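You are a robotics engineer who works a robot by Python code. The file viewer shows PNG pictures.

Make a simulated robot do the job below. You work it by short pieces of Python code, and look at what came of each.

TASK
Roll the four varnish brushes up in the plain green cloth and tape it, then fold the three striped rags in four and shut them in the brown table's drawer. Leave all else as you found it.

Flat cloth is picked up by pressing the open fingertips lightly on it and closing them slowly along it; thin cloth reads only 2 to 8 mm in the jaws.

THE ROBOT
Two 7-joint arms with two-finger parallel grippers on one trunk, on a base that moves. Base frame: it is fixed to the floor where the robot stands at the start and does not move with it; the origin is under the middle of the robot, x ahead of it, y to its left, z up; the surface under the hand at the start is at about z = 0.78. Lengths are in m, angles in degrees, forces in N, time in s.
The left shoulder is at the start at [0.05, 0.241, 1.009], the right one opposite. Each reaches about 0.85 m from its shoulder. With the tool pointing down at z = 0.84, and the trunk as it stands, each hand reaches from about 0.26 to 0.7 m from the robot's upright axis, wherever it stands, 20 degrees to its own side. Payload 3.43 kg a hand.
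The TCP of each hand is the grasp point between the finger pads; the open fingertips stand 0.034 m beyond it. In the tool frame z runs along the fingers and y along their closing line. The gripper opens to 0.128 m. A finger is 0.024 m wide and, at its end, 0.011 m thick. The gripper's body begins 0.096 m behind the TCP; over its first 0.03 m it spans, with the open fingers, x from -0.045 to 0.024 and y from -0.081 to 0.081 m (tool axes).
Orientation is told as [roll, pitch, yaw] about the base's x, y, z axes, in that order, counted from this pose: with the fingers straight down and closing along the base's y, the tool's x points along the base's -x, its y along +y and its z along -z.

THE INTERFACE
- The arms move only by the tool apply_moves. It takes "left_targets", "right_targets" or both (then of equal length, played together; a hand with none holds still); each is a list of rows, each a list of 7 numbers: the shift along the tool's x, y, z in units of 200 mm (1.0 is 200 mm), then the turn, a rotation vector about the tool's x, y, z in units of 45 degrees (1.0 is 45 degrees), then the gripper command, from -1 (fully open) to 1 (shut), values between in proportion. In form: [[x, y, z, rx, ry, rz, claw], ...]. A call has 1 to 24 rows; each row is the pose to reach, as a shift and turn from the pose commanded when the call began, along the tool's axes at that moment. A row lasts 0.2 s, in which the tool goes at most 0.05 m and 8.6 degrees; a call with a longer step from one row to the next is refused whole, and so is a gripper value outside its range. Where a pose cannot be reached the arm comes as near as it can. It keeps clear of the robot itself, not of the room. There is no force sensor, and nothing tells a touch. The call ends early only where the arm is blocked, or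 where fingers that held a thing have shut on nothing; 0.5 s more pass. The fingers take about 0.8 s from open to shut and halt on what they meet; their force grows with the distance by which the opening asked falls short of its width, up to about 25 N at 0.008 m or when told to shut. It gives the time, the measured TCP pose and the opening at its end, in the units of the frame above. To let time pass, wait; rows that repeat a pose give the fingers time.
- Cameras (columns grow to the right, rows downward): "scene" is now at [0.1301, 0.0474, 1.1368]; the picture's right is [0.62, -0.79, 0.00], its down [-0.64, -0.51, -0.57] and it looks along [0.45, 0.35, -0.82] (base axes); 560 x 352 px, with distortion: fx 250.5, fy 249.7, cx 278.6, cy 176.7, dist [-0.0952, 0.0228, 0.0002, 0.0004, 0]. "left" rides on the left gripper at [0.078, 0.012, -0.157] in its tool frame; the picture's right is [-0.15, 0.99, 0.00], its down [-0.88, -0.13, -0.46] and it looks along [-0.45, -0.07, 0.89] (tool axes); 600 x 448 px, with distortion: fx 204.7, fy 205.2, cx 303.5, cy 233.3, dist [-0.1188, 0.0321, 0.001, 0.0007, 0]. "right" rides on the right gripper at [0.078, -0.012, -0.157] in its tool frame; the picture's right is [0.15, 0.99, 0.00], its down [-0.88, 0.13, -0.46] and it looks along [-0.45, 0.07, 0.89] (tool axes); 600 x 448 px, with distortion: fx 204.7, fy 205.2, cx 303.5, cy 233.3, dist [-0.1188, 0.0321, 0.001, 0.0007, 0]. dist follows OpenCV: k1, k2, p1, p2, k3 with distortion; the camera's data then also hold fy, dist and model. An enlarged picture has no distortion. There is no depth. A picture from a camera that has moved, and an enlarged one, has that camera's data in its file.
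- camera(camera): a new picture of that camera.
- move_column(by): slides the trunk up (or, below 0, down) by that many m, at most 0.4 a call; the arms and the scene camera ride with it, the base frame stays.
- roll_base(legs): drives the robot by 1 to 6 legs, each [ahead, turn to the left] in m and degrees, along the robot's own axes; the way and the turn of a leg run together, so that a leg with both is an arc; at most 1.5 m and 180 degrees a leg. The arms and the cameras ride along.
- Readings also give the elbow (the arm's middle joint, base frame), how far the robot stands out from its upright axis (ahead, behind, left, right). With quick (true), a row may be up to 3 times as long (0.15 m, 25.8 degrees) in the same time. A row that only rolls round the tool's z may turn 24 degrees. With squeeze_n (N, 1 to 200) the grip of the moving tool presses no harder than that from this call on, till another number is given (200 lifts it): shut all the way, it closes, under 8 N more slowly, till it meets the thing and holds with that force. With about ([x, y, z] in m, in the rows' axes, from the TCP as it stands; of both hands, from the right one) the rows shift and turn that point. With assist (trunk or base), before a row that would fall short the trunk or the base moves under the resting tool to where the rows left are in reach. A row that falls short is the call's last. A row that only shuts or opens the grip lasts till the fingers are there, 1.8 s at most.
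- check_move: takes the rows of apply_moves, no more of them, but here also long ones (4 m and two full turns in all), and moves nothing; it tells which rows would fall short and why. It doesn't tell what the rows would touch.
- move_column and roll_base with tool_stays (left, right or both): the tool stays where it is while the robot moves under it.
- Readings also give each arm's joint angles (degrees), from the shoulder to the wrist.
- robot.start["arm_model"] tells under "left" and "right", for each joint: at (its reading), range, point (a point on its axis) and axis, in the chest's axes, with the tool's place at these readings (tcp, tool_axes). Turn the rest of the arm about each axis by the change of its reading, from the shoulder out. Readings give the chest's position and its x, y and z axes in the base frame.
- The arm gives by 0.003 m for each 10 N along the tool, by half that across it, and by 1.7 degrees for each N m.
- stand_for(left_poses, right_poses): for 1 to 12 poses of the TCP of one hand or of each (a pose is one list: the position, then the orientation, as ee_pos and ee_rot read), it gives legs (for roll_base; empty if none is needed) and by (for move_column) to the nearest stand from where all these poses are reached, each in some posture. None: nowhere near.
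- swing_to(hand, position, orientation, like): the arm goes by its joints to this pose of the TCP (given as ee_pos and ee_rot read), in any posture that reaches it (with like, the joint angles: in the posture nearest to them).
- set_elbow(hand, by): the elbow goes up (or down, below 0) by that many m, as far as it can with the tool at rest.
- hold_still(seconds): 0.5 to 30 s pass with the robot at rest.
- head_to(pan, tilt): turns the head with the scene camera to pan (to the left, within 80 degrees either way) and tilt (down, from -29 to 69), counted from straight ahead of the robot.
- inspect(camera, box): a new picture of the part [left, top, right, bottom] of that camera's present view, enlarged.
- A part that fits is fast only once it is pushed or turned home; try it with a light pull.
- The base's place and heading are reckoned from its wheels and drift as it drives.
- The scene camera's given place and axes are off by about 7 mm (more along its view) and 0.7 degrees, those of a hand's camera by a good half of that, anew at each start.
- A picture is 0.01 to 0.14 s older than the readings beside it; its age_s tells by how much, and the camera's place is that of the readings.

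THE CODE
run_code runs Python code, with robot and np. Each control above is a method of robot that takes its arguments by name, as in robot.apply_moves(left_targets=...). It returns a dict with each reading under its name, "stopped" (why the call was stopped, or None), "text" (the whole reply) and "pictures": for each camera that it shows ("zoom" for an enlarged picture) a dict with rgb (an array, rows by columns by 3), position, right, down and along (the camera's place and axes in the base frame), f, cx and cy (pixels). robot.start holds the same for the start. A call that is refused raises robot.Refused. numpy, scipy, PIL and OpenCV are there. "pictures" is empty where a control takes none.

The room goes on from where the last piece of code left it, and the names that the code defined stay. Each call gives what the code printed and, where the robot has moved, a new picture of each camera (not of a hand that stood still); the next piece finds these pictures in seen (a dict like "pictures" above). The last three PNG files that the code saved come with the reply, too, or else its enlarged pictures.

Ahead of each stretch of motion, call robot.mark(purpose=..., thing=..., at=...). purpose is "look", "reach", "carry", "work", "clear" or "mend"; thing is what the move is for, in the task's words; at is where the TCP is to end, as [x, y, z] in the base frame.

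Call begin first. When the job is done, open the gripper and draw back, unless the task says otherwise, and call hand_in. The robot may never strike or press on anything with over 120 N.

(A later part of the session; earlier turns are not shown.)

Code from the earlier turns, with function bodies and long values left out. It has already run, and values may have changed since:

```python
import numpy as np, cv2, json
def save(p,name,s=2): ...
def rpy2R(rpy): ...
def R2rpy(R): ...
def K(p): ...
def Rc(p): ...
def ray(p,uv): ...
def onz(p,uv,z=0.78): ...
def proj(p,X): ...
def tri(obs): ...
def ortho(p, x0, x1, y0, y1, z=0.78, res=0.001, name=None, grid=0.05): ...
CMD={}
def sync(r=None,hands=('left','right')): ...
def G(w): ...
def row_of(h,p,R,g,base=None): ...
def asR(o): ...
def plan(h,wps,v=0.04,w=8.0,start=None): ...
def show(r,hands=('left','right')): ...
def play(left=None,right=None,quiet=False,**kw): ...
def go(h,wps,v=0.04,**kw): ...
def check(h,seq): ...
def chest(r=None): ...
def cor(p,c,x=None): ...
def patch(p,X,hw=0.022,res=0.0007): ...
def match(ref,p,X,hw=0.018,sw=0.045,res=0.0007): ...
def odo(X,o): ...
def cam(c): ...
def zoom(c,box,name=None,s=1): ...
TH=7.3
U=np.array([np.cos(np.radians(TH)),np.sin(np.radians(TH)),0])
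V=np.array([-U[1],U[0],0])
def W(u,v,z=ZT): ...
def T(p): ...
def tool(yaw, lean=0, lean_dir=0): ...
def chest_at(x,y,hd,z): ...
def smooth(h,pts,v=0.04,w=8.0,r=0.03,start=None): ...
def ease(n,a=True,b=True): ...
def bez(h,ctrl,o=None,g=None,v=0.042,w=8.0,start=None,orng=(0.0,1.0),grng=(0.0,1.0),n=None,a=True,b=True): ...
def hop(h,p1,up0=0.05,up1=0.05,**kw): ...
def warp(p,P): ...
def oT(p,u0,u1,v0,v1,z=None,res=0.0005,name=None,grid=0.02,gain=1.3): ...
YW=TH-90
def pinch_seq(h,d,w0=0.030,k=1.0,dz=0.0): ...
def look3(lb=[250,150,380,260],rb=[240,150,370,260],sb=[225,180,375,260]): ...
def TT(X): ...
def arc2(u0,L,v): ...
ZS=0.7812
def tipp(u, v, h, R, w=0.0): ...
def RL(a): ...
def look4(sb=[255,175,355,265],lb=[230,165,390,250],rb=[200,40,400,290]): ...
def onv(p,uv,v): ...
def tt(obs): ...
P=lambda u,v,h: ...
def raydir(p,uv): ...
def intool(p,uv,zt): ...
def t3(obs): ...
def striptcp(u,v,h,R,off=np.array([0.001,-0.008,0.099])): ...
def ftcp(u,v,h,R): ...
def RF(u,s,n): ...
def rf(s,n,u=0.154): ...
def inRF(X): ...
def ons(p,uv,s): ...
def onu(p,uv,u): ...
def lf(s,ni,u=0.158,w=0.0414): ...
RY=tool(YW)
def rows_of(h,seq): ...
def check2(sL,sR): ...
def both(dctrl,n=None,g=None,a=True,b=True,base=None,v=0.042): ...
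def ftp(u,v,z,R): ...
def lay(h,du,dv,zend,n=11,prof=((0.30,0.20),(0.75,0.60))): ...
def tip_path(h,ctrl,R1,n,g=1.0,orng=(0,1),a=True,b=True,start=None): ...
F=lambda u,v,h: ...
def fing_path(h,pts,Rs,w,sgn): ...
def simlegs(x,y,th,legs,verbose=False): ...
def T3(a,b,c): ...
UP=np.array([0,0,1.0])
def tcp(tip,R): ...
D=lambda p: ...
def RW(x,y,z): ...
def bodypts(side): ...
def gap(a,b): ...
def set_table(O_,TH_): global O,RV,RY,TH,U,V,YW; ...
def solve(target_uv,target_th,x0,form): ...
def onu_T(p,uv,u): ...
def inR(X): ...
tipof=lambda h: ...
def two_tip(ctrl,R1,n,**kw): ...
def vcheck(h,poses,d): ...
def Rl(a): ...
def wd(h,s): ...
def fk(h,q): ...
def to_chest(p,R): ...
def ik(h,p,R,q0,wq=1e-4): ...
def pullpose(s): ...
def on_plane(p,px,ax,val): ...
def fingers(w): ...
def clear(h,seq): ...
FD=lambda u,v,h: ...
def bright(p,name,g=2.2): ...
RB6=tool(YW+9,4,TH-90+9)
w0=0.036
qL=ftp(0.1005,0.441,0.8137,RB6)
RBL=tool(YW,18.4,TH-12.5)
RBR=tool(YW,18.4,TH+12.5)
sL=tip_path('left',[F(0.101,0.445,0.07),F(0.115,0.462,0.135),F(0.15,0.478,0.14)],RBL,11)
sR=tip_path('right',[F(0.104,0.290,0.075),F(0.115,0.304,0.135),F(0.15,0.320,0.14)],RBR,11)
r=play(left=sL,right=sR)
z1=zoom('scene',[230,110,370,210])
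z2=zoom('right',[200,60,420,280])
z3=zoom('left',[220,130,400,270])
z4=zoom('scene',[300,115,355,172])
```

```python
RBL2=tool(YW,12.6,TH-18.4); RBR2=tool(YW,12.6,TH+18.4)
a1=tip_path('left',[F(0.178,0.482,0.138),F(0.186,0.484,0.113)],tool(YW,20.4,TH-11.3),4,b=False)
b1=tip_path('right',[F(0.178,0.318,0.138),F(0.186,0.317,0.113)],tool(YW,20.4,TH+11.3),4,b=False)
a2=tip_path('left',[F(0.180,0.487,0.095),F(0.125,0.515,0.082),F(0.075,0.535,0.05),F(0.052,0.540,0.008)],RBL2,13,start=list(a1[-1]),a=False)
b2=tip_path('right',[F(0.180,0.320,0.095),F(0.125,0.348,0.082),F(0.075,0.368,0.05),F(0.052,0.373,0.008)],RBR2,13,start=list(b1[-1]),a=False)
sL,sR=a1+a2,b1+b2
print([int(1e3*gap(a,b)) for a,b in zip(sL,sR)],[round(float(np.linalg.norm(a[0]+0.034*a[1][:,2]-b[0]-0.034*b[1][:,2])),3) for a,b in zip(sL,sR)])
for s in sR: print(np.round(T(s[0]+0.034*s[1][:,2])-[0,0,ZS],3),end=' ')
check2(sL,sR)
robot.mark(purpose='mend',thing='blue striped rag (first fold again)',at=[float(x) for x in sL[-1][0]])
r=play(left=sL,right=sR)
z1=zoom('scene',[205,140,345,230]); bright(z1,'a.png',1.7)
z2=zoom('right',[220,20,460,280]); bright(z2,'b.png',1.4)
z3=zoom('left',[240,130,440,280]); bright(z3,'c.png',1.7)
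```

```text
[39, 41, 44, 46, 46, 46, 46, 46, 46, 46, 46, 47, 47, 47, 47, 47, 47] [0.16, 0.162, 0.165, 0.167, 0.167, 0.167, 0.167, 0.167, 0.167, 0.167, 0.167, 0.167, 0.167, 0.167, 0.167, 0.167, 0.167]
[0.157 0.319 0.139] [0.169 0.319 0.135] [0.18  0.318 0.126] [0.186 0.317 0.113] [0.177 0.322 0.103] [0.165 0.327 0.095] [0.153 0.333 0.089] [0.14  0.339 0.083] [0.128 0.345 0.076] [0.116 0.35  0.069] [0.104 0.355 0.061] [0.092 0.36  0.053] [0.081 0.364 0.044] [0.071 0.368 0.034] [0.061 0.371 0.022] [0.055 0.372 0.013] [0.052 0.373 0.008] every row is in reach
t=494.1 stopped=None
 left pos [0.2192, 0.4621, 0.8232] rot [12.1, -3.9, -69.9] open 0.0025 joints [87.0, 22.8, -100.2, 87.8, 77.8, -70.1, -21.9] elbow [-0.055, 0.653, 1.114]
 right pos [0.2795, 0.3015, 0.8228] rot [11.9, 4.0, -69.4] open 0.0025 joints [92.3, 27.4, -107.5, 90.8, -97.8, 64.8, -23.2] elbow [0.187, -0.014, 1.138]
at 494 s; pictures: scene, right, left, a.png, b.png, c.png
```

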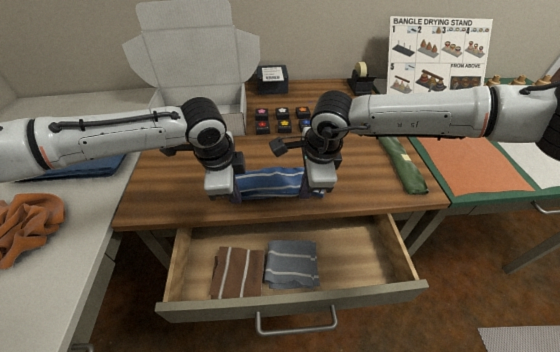

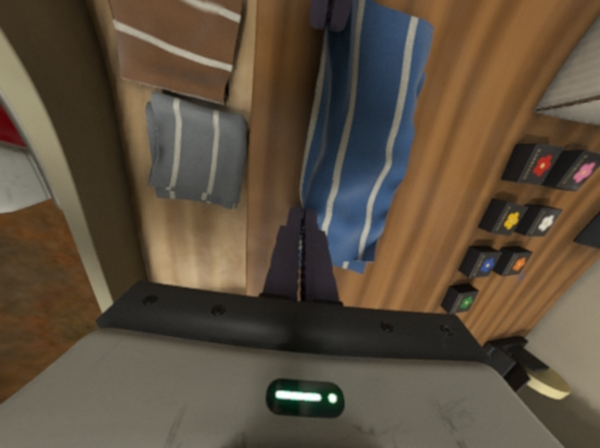

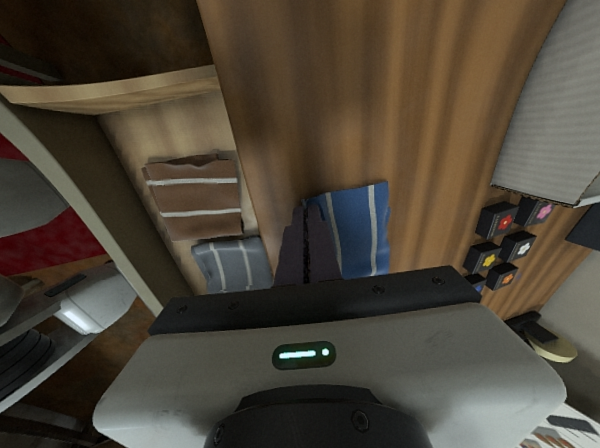

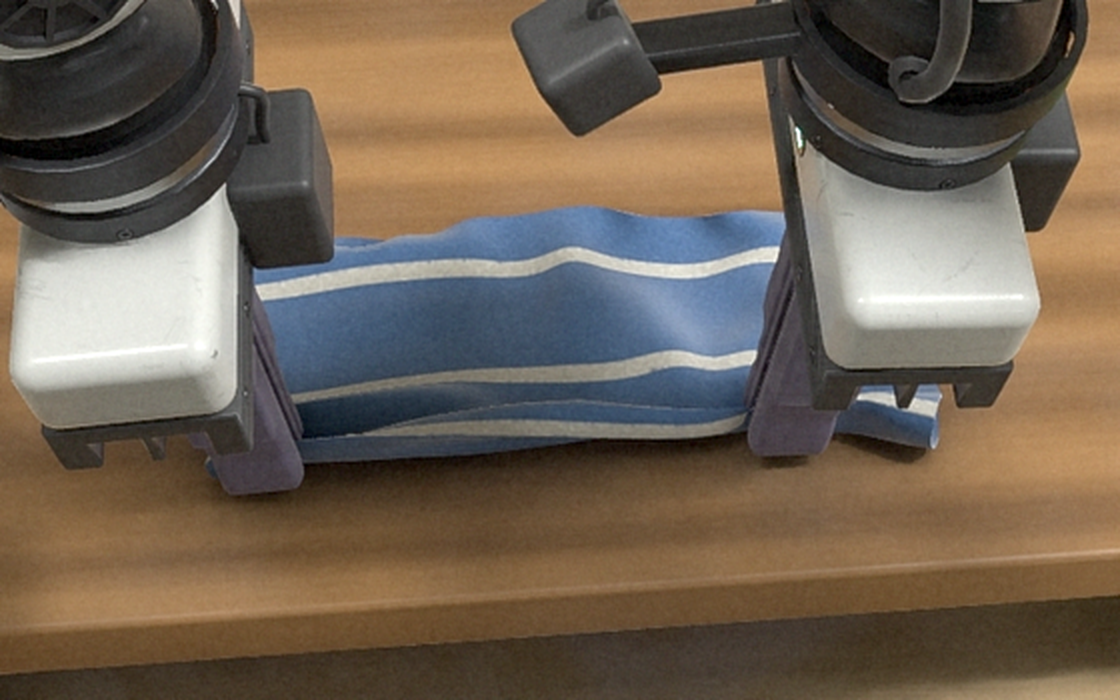

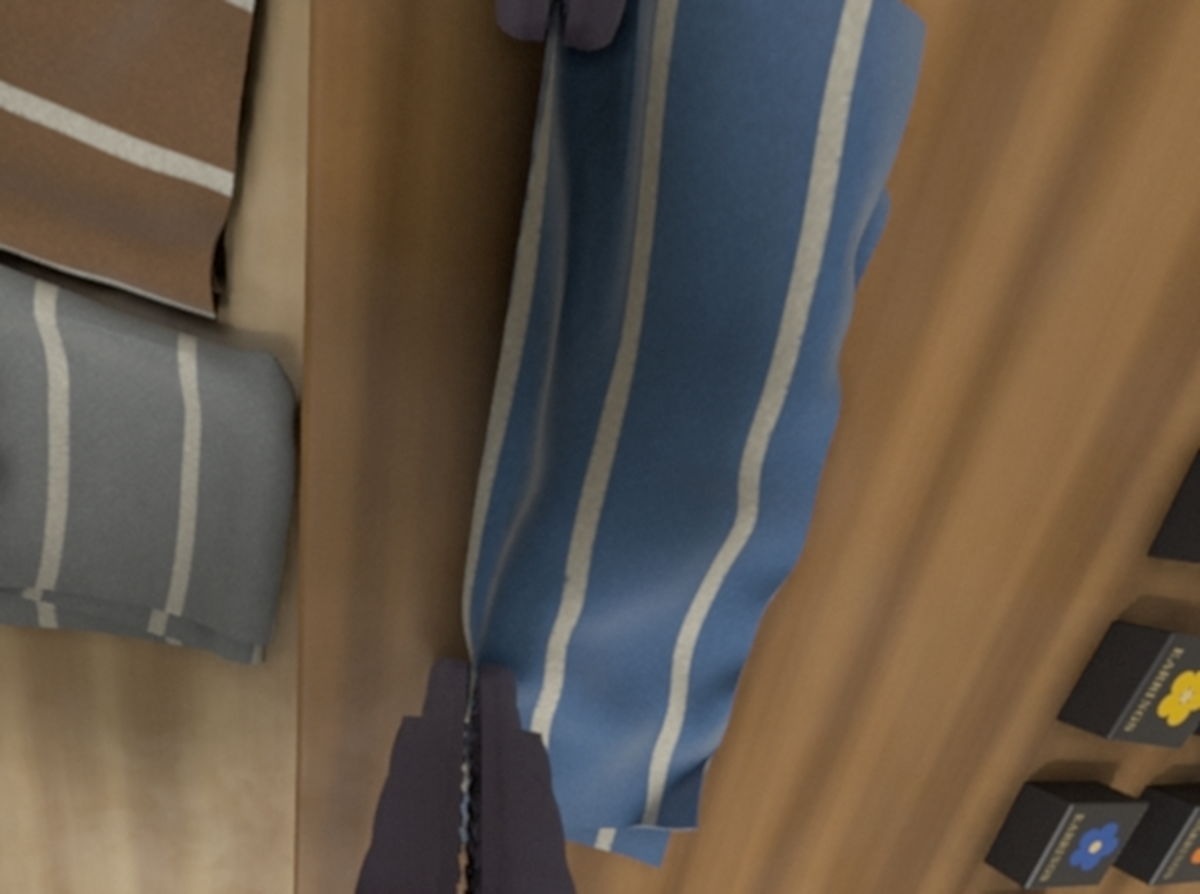

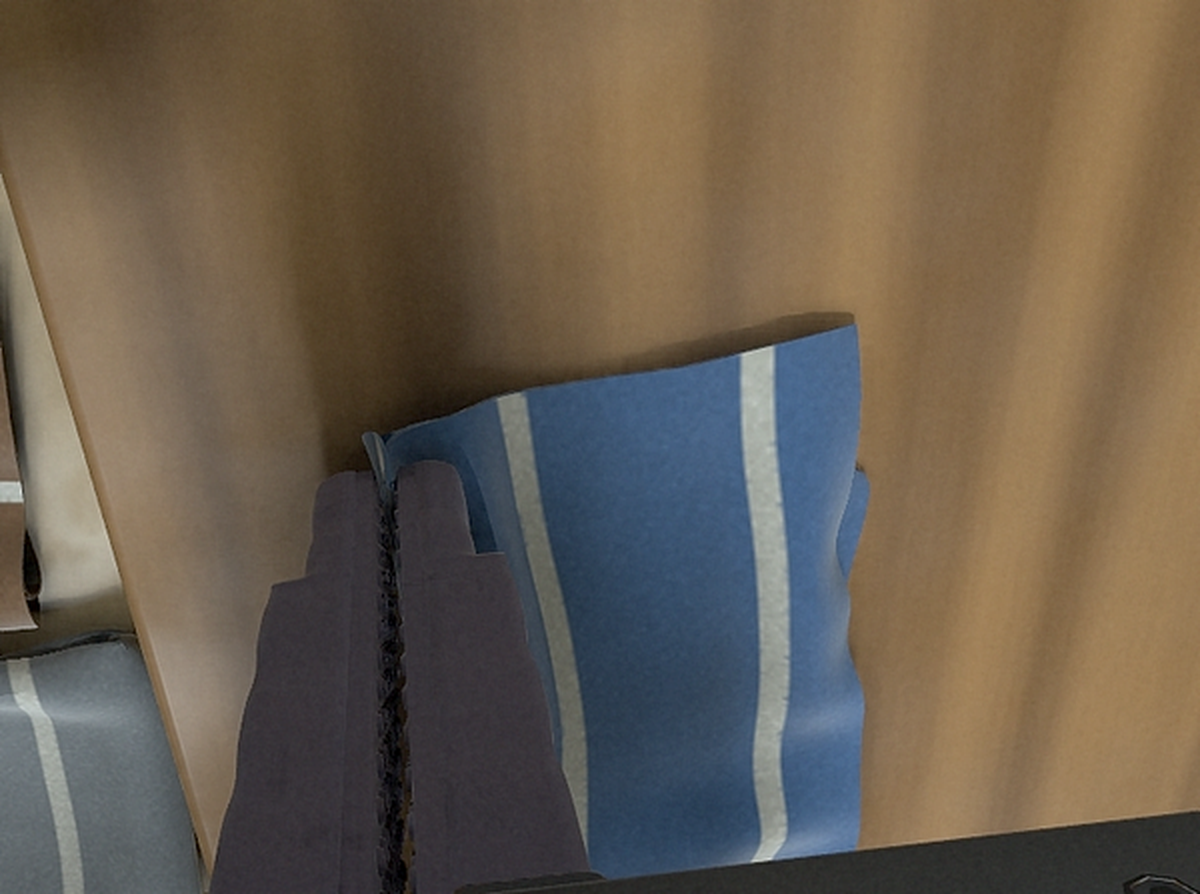

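```python
z3=zoom('left',[350,165,410,235]); bright(z3,'a.png',1.9)
z2=zoom('right',[325,225,395,285]); bright(z2,'b.png',1.5)
z4=zoom('right',[370,0,450,75]); bright(z4,'c.png',1.5)
```

```text
at 494 s; pictures: a.png, b.png, c.png
```

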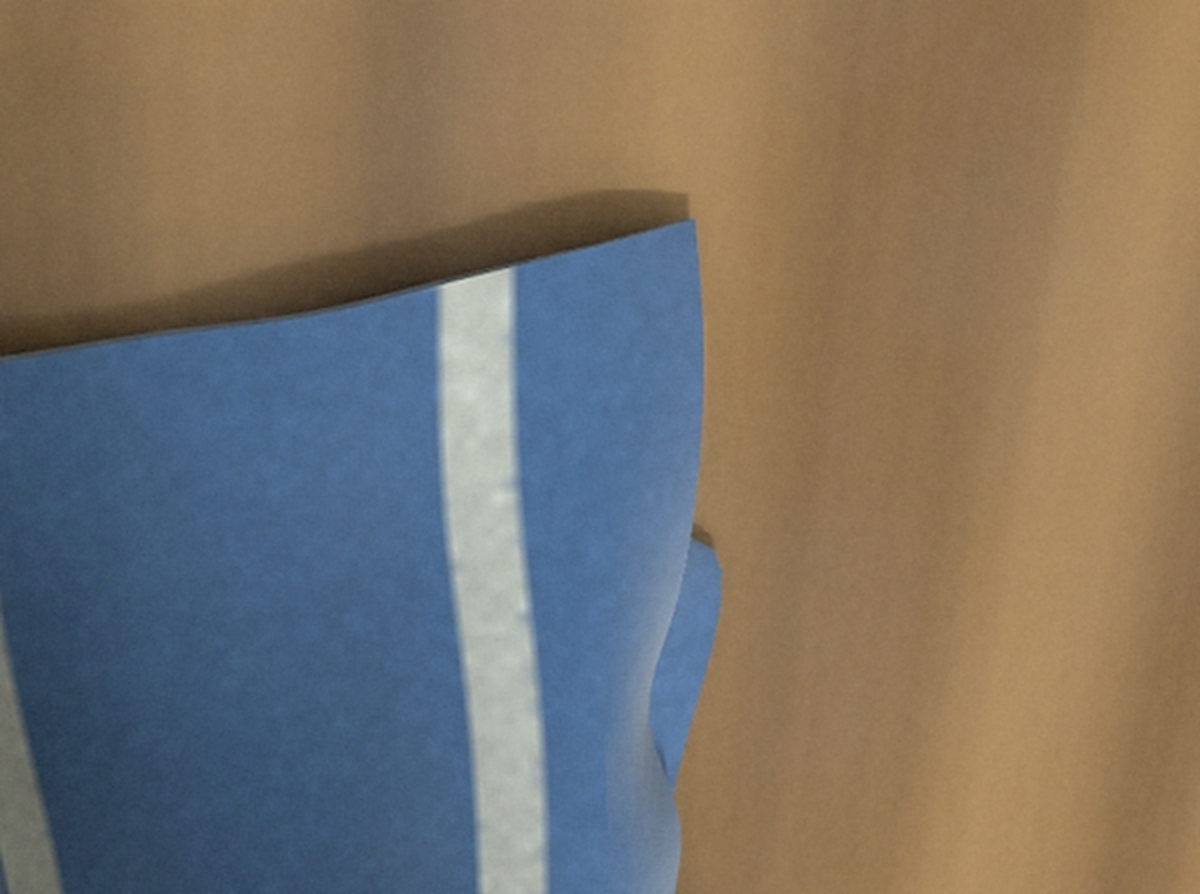

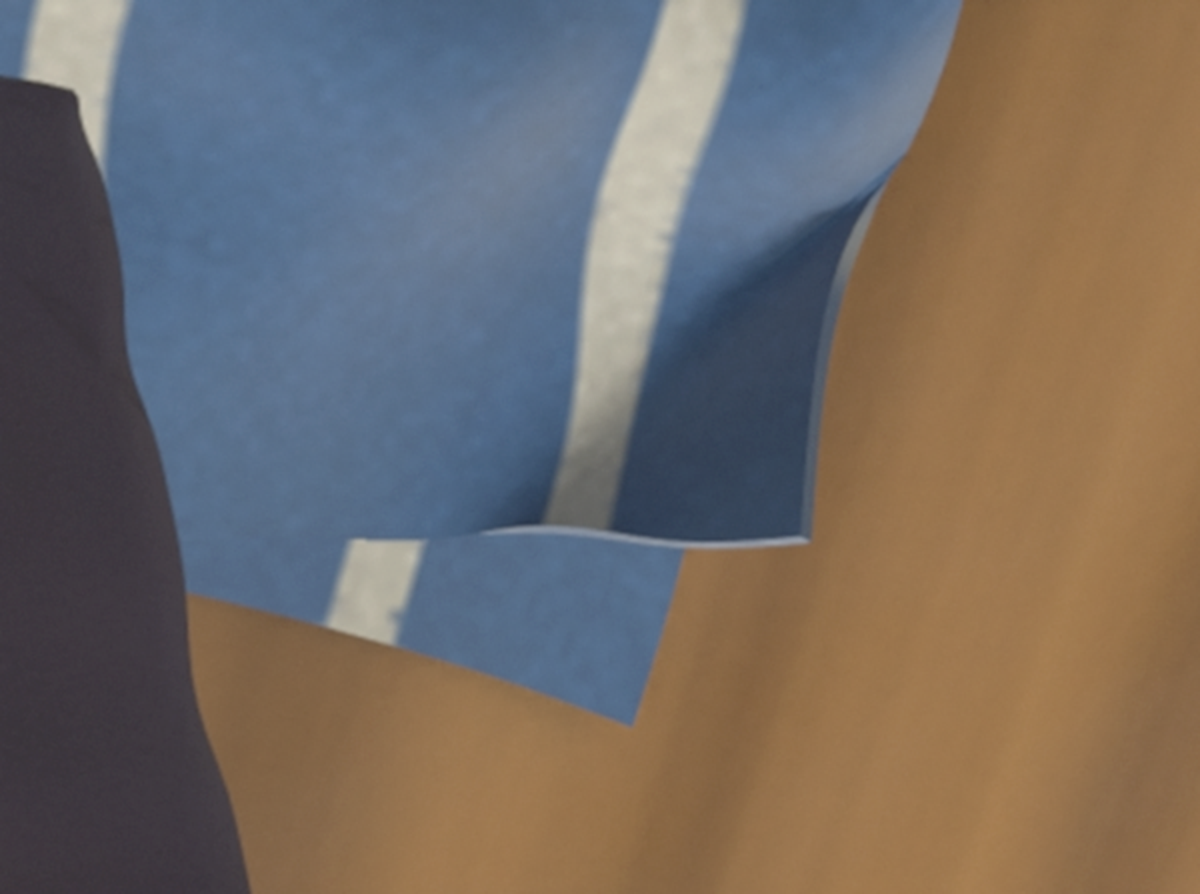

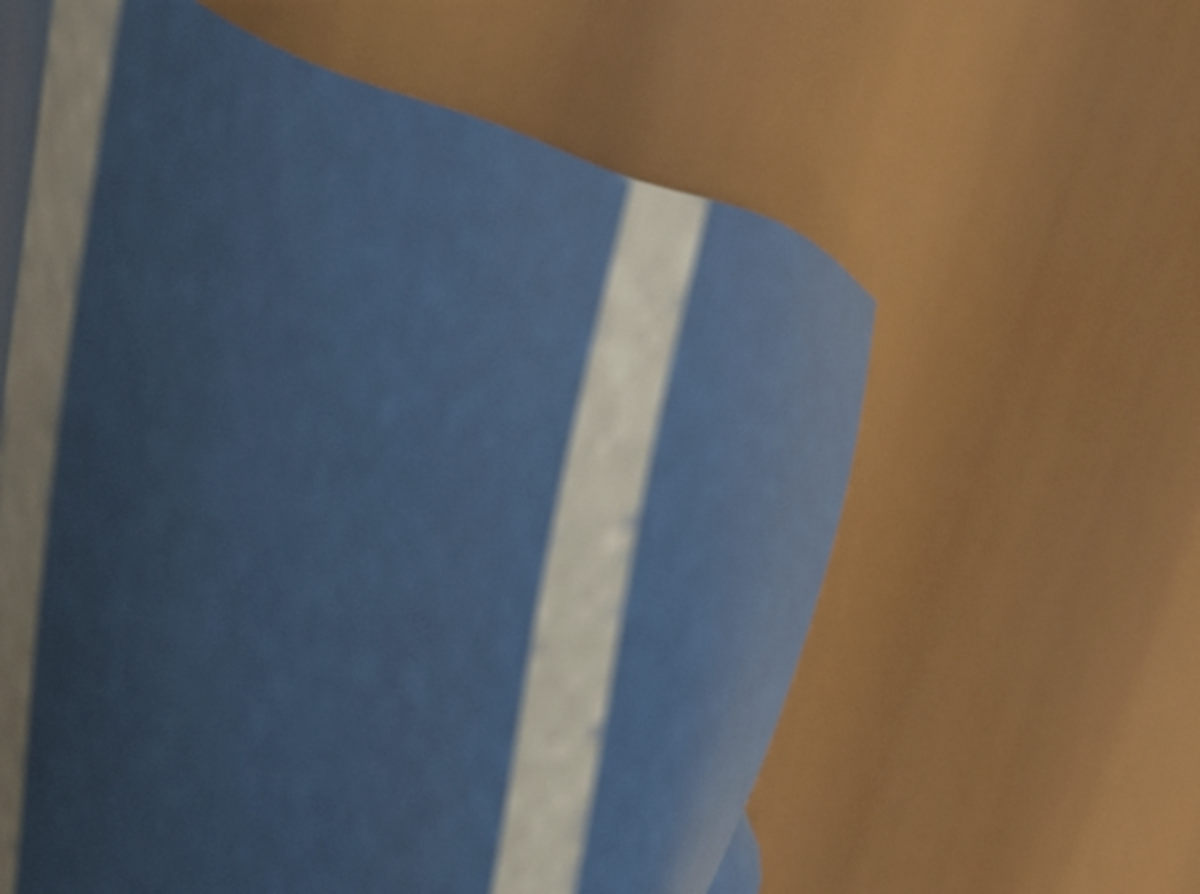

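```python
sL,sR=both([(0,-0.085,0)],n=8,g=1.0)
check2(sL,sR)
robot.mark(purpose='mend',thing='blue striped rag (first fold again)',at=[float(x) for x in sL[-1][0]])
r=play(left=sL,right=sR)
z1=zoom('scene',[235,140,375,230]); bright(z1,'a.png',1.7)
z2=zoom('right',[220,0,480,290]); bright(z2,'b.png',1.4)
z3=zoom('left',[270,130,430,260]); bright(z3,'c.png',1.7)
```

```text
every row is in reach
t=496.2 stopped=None
 left pos [0.2481, 0.3822, 0.8231] rot [12.1, -3.9, -69.9] open 0.0025 joints [86.3, 8.5, -99.6, 77.3, 78.3, -71.5, -18.3] elbow [-0.013, 0.588, 1.11]
 right pos [0.3085, 0.222, 0.823] rot [11.8, 4.0, -69.4] open 0.0025 joints [92.7, 40.3, -108.1, 95.2, -97.5, 63.6, -32.1] elbow [0.175, -0.083, 1.138]
at 496 s; pictures: scene, right, left, a.png, b.png, c.png
```

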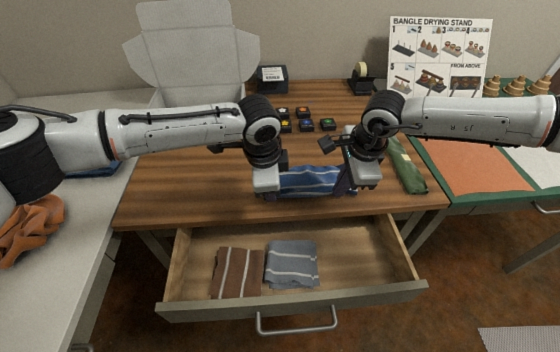

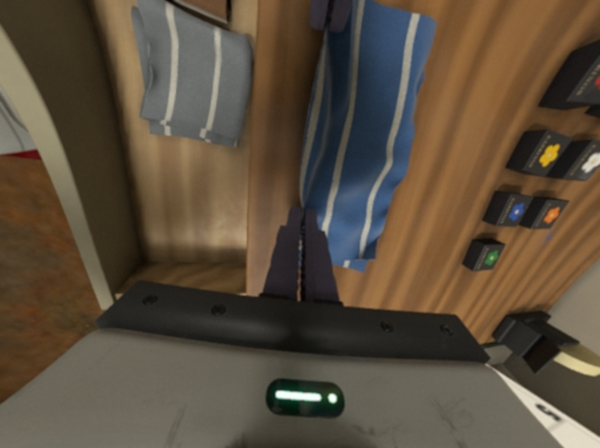

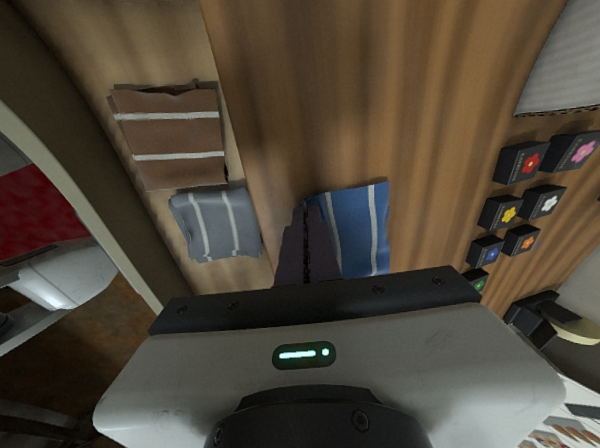

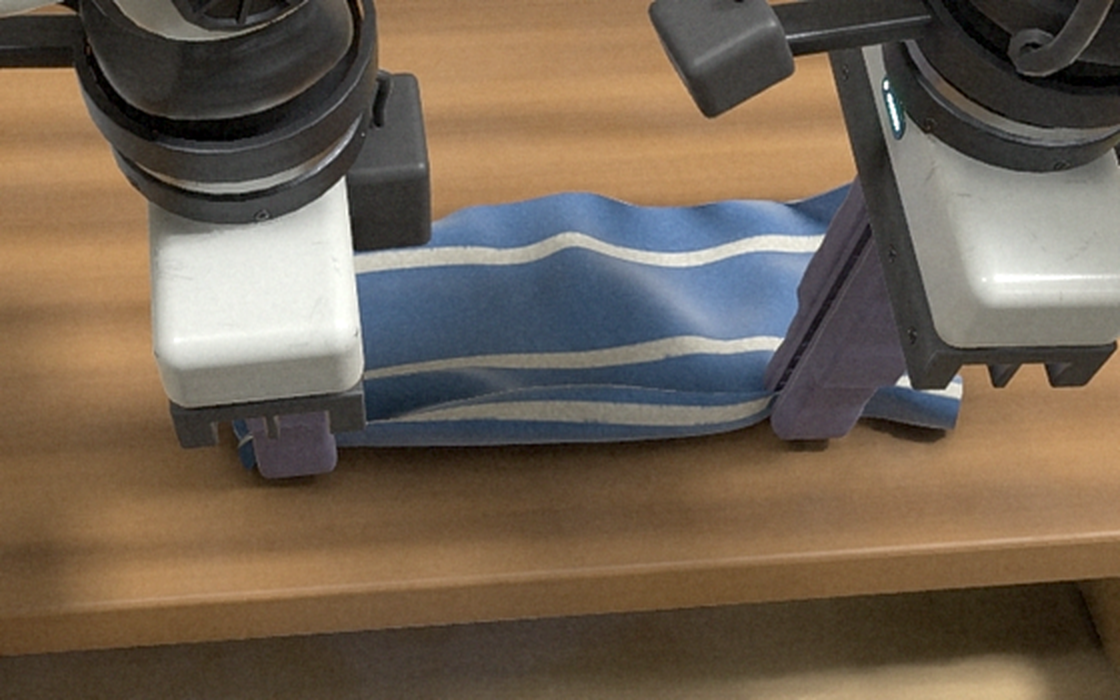

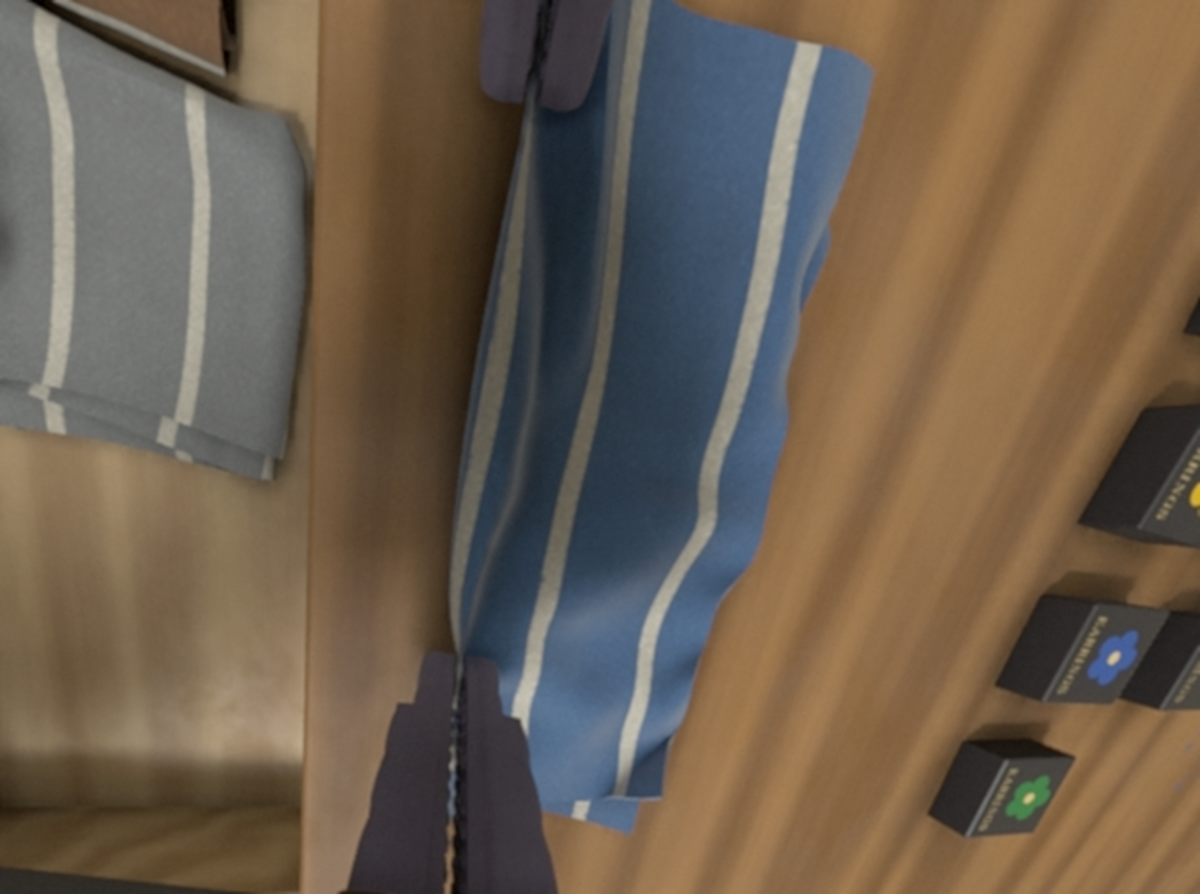

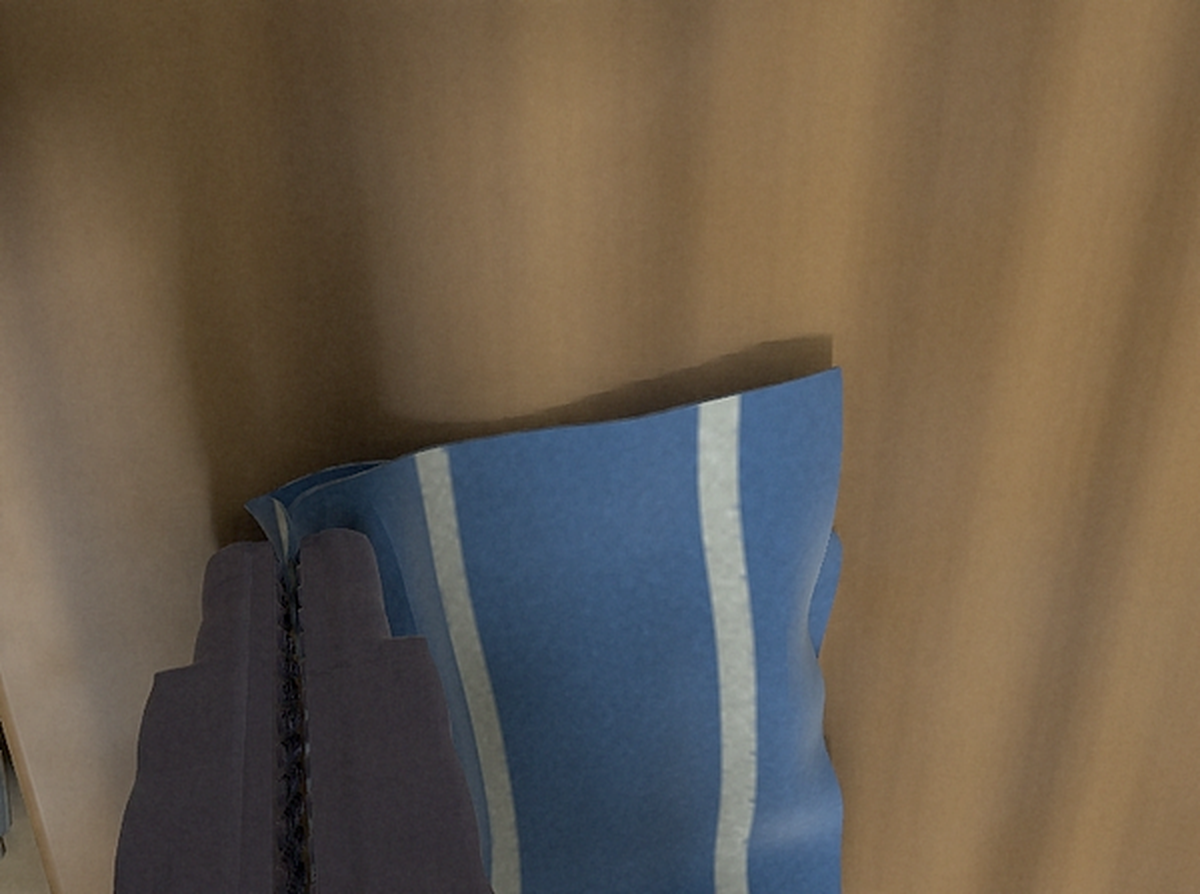

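```python
seqs={}
for h in ('left','right'):
    p_,R_,_=CMD[h]
    seqs[h]=[(p_-U*0.45*(w_-0.003)/2+0.001*UP,R_,G(w_)) for w_ in (0.014,0.026,0.036,0.036)]
robot.mark(purpose='clear',thing='blue striped rag',at=[float(x) for x in seqs['left'][-1][0]])
r=play(left=seqs['left'],right=seqs['right'])
z1=zoom('scene',[235,140,375,230]); bright(z1,'a.png',1.7)
z2=zoom('right',[220,0,480,290]); oT(z2,0.0,0.20,0.20,0.50,z=ZS+0.004,name='b.png',res=0.0003)
z3=zoom('left',[250,130,430,280]); oT(z3,0.0,0.20,0.38,0.52,z=ZS+0.004,name='c.png',res=0.00025);
```

```text
t=497.2 stopped=None
 left pos [0.242, 0.3803, 0.8234] rot [12.1, -4.0, -69.9] open 0.0359 joints [86.4, 9.1, -99.7, 79.3, 77.8, -71.7, -16.8] elbow [-0.015, 0.591, 1.11]
 right pos [0.3021, 0.219, 0.8238] rot [11.9, 4.0, -69.4] open 0.0366 joints [93.0, 41.2, -108.3, 97.1, -98.2, 63.8, -30.9] elbow [0.174, -0.088, 1.139]
at 497 s; pictures: scene, right, left, a.png, b.png, c.png
```

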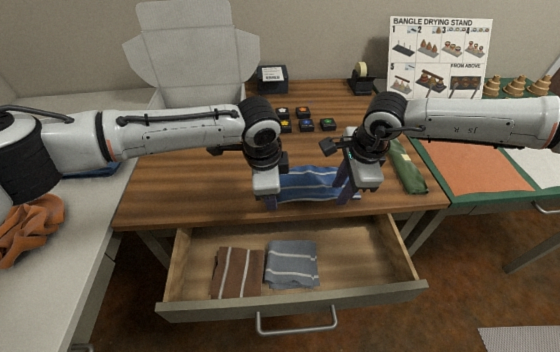

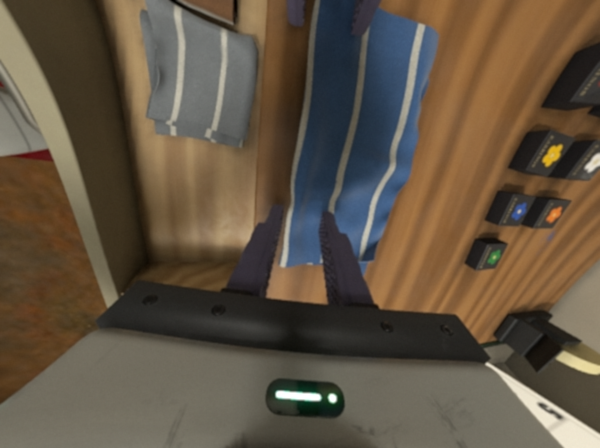

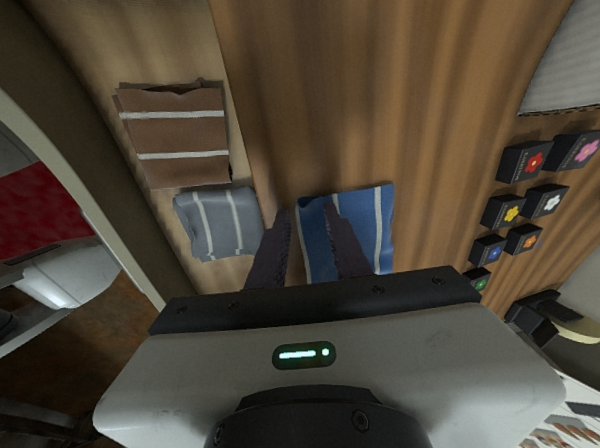

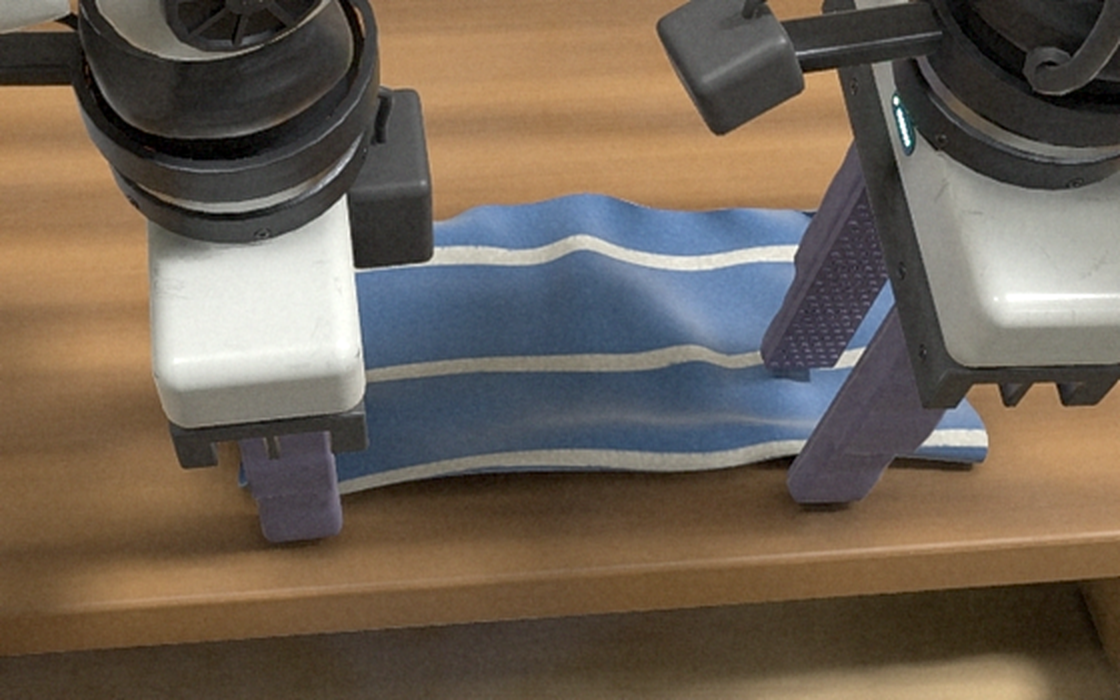

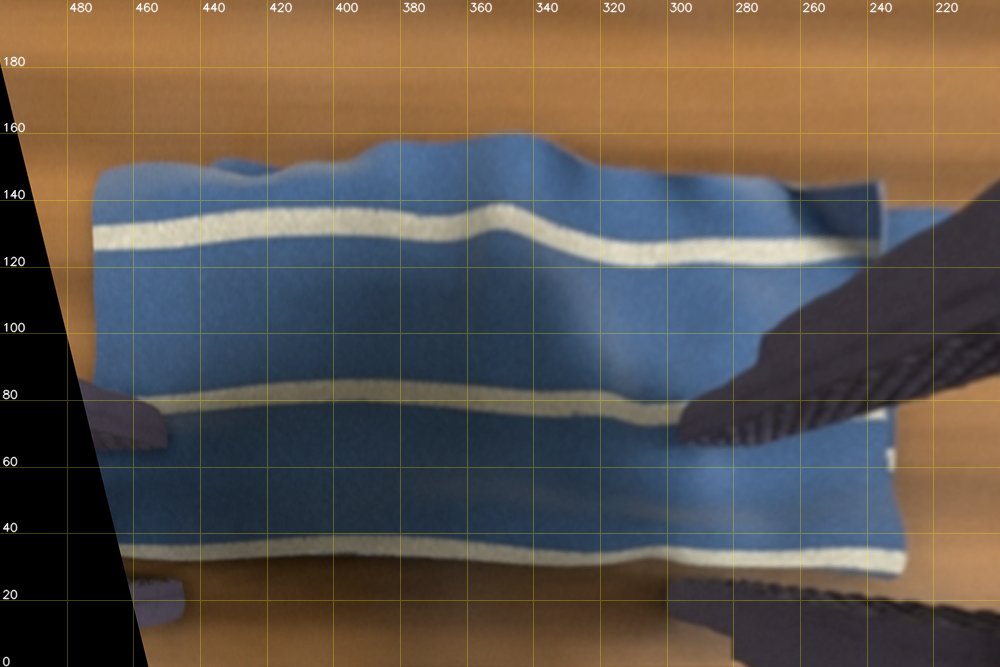

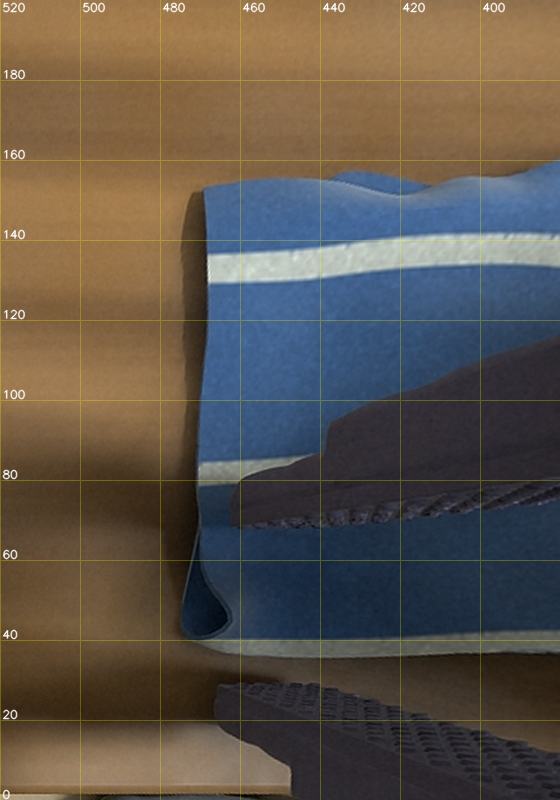

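```python
RS2=tool(TH,1.5,TH-90); w0=0.034
qR=ftp(0.089,0.475-w0/2,0.8128,RS2)
pL=CMD['left'][0]; pR_=CMD['right'][0]
park=W(-0.10,0.76,0.98)
sL=bez('left',[pL+0.10*UP,park+0.06*U-0.1*V,park],o=RY,g=-1.0,grng=(0.3,1.0),n=13)
sR=bez('right',[pR_+0.07*UP,qR+0.085*UP-0.04*V,qR+0.05*UP,qR+0.024*UP],o=RS2,g=G(w0),orng=(0.12,0.9))
sL=sL+[sL[-1]]*(len(sR)-len(sL))
print(len(sR),[int(1e3*gap(a,b)) for a,b in zip(sL,sR)],clear('left',sL[2:]))
check2(sL+[sL[-1]],sR+[(qR,RS2,0)])
robot.mark(purpose='mend',thing='blue striped rag (second fold again)',at=[float(x) for x in qR])
r=play(left=sL,right=sR)
z2=zoom('right',[200,130,400,280]); bright(z2,'a.png',1.4)
oT(z2,0.0,0.20,0.38,0.52,z=ZS+0.002,name='b.png',res=0.00025)
z1=zoom('scene',[235,140,375,230]); bright(z1,'c.png',1.7)
```

```text
19 [47, 53, 64, 80, 102, 125, 149, 173, 197, 218, 230, 235, 234, 220, 208, 200, 197, 197, 199] {'slab': 64}
every row is in reach
t=501.3 stopped=None
 left pos [0.0075, 0.6159, 0.9799] rot [0.2, 0.0, -69.8] open 0.1281 joints [103.7, 64.8, -89.7, 117.6, 101.0, -98.5, -36.8] elbow [-0.252, 0.76, 1.167]
 right pos [0.2892, 0.3988, 0.8373] rot [-1.6, 0.0, 20.5] open 0.0336 joints [88.8, -1.5, -102.3, 46.3, -83.4, 81.5, -132.5] elbow [0.157, 0.138, 1.121]
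at 501 s; pictures: scene, right, left, a.png, b.png, c.png
```

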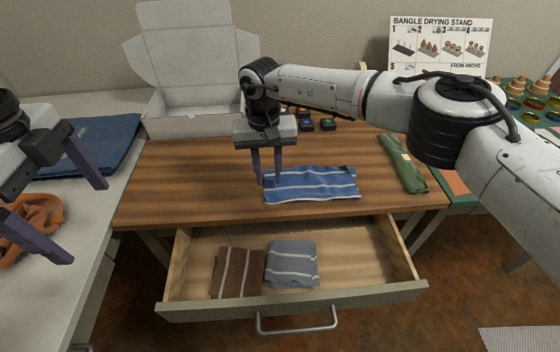

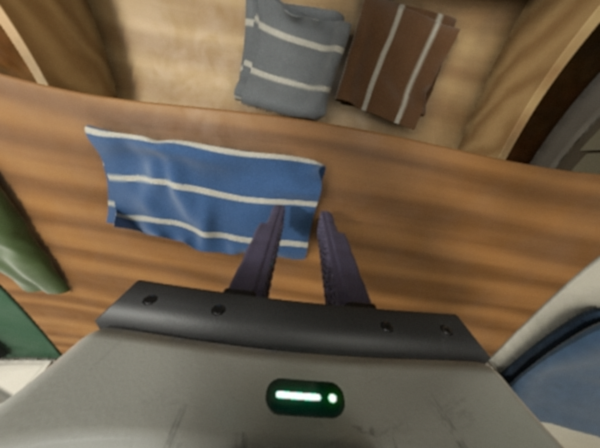

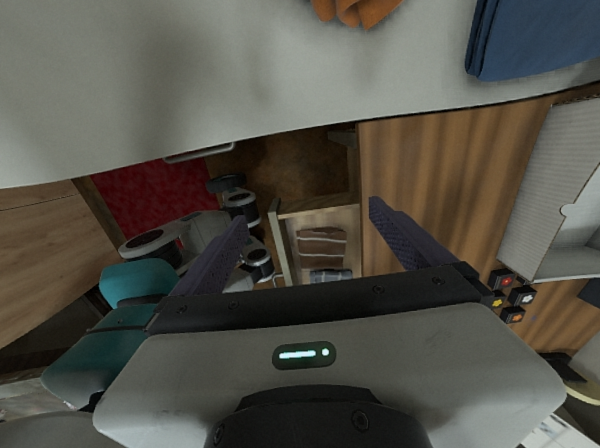

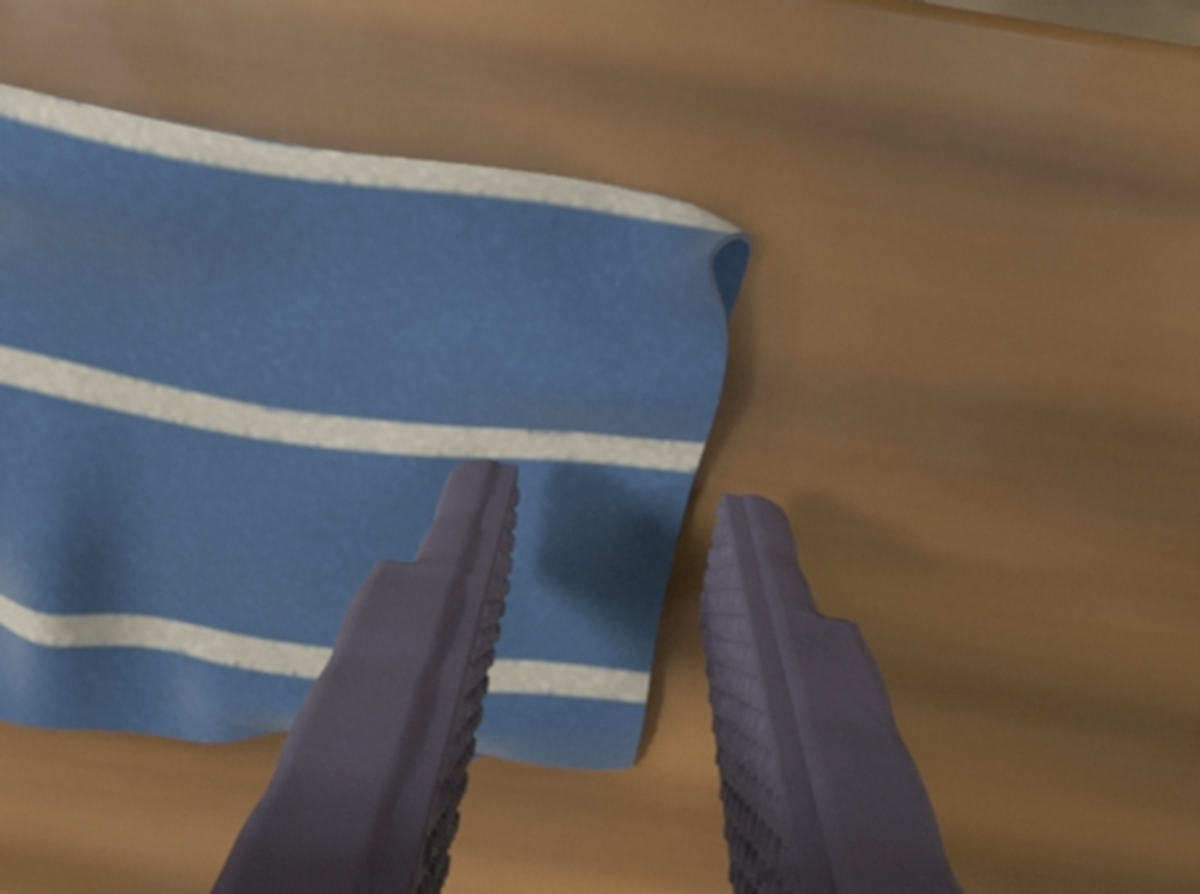

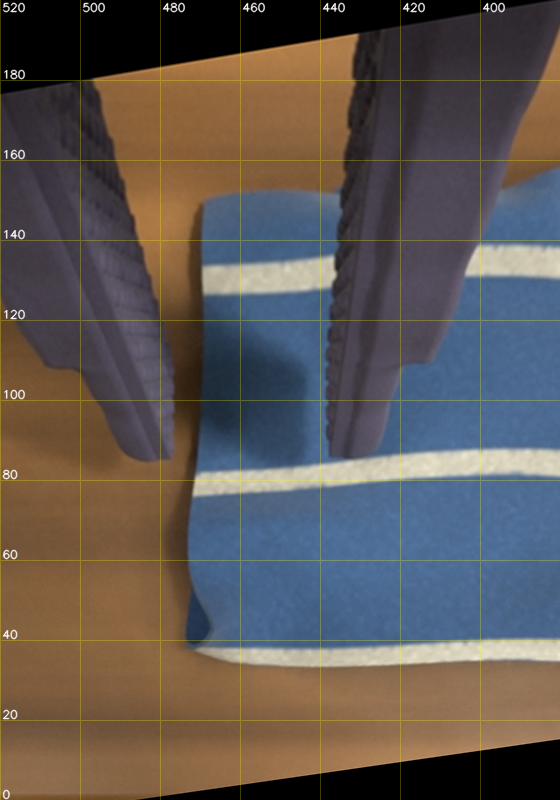

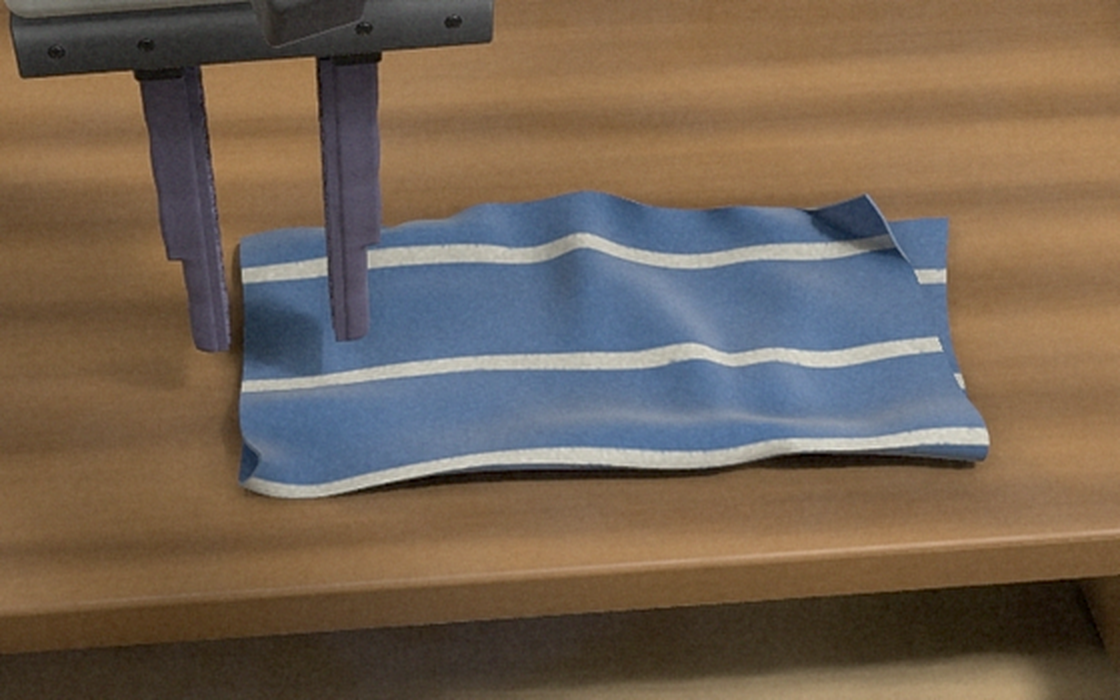

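```python
qR=ftp(0.085,0.4755-w0/2,0.8128,RS2)
r=play(right=bez('right',[qR],g=G(w0),n=4),quiet=True)
print(np.round(T(r['right_ee_pos']),4), np.round(T(qR),4))
r=play(right=pinch_seq('right',-V,w0,k=0.9))
z2=zoom('right',[220,130,400,280]); bright(z2,'a.png',1.4)
z1=zoom('scene',[240,155,320,215]); bright(z1,'c.png',1.7)
```

```text
[0.0858 0.4591 0.8155] [0.085  0.4594 0.8128]
t=504.3 stopped=None
 right pos [0.2907, 0.387, 0.8165] rot [-1.2, -0.4, 20.6] open 0.0069 joints [87.1, 1.2, -103.1, 49.5, -84.7, 78.8, -131.7] elbow [0.162, 0.125, 1.1119]
at 504 s; pictures: scene, right, a.png, c.png
```

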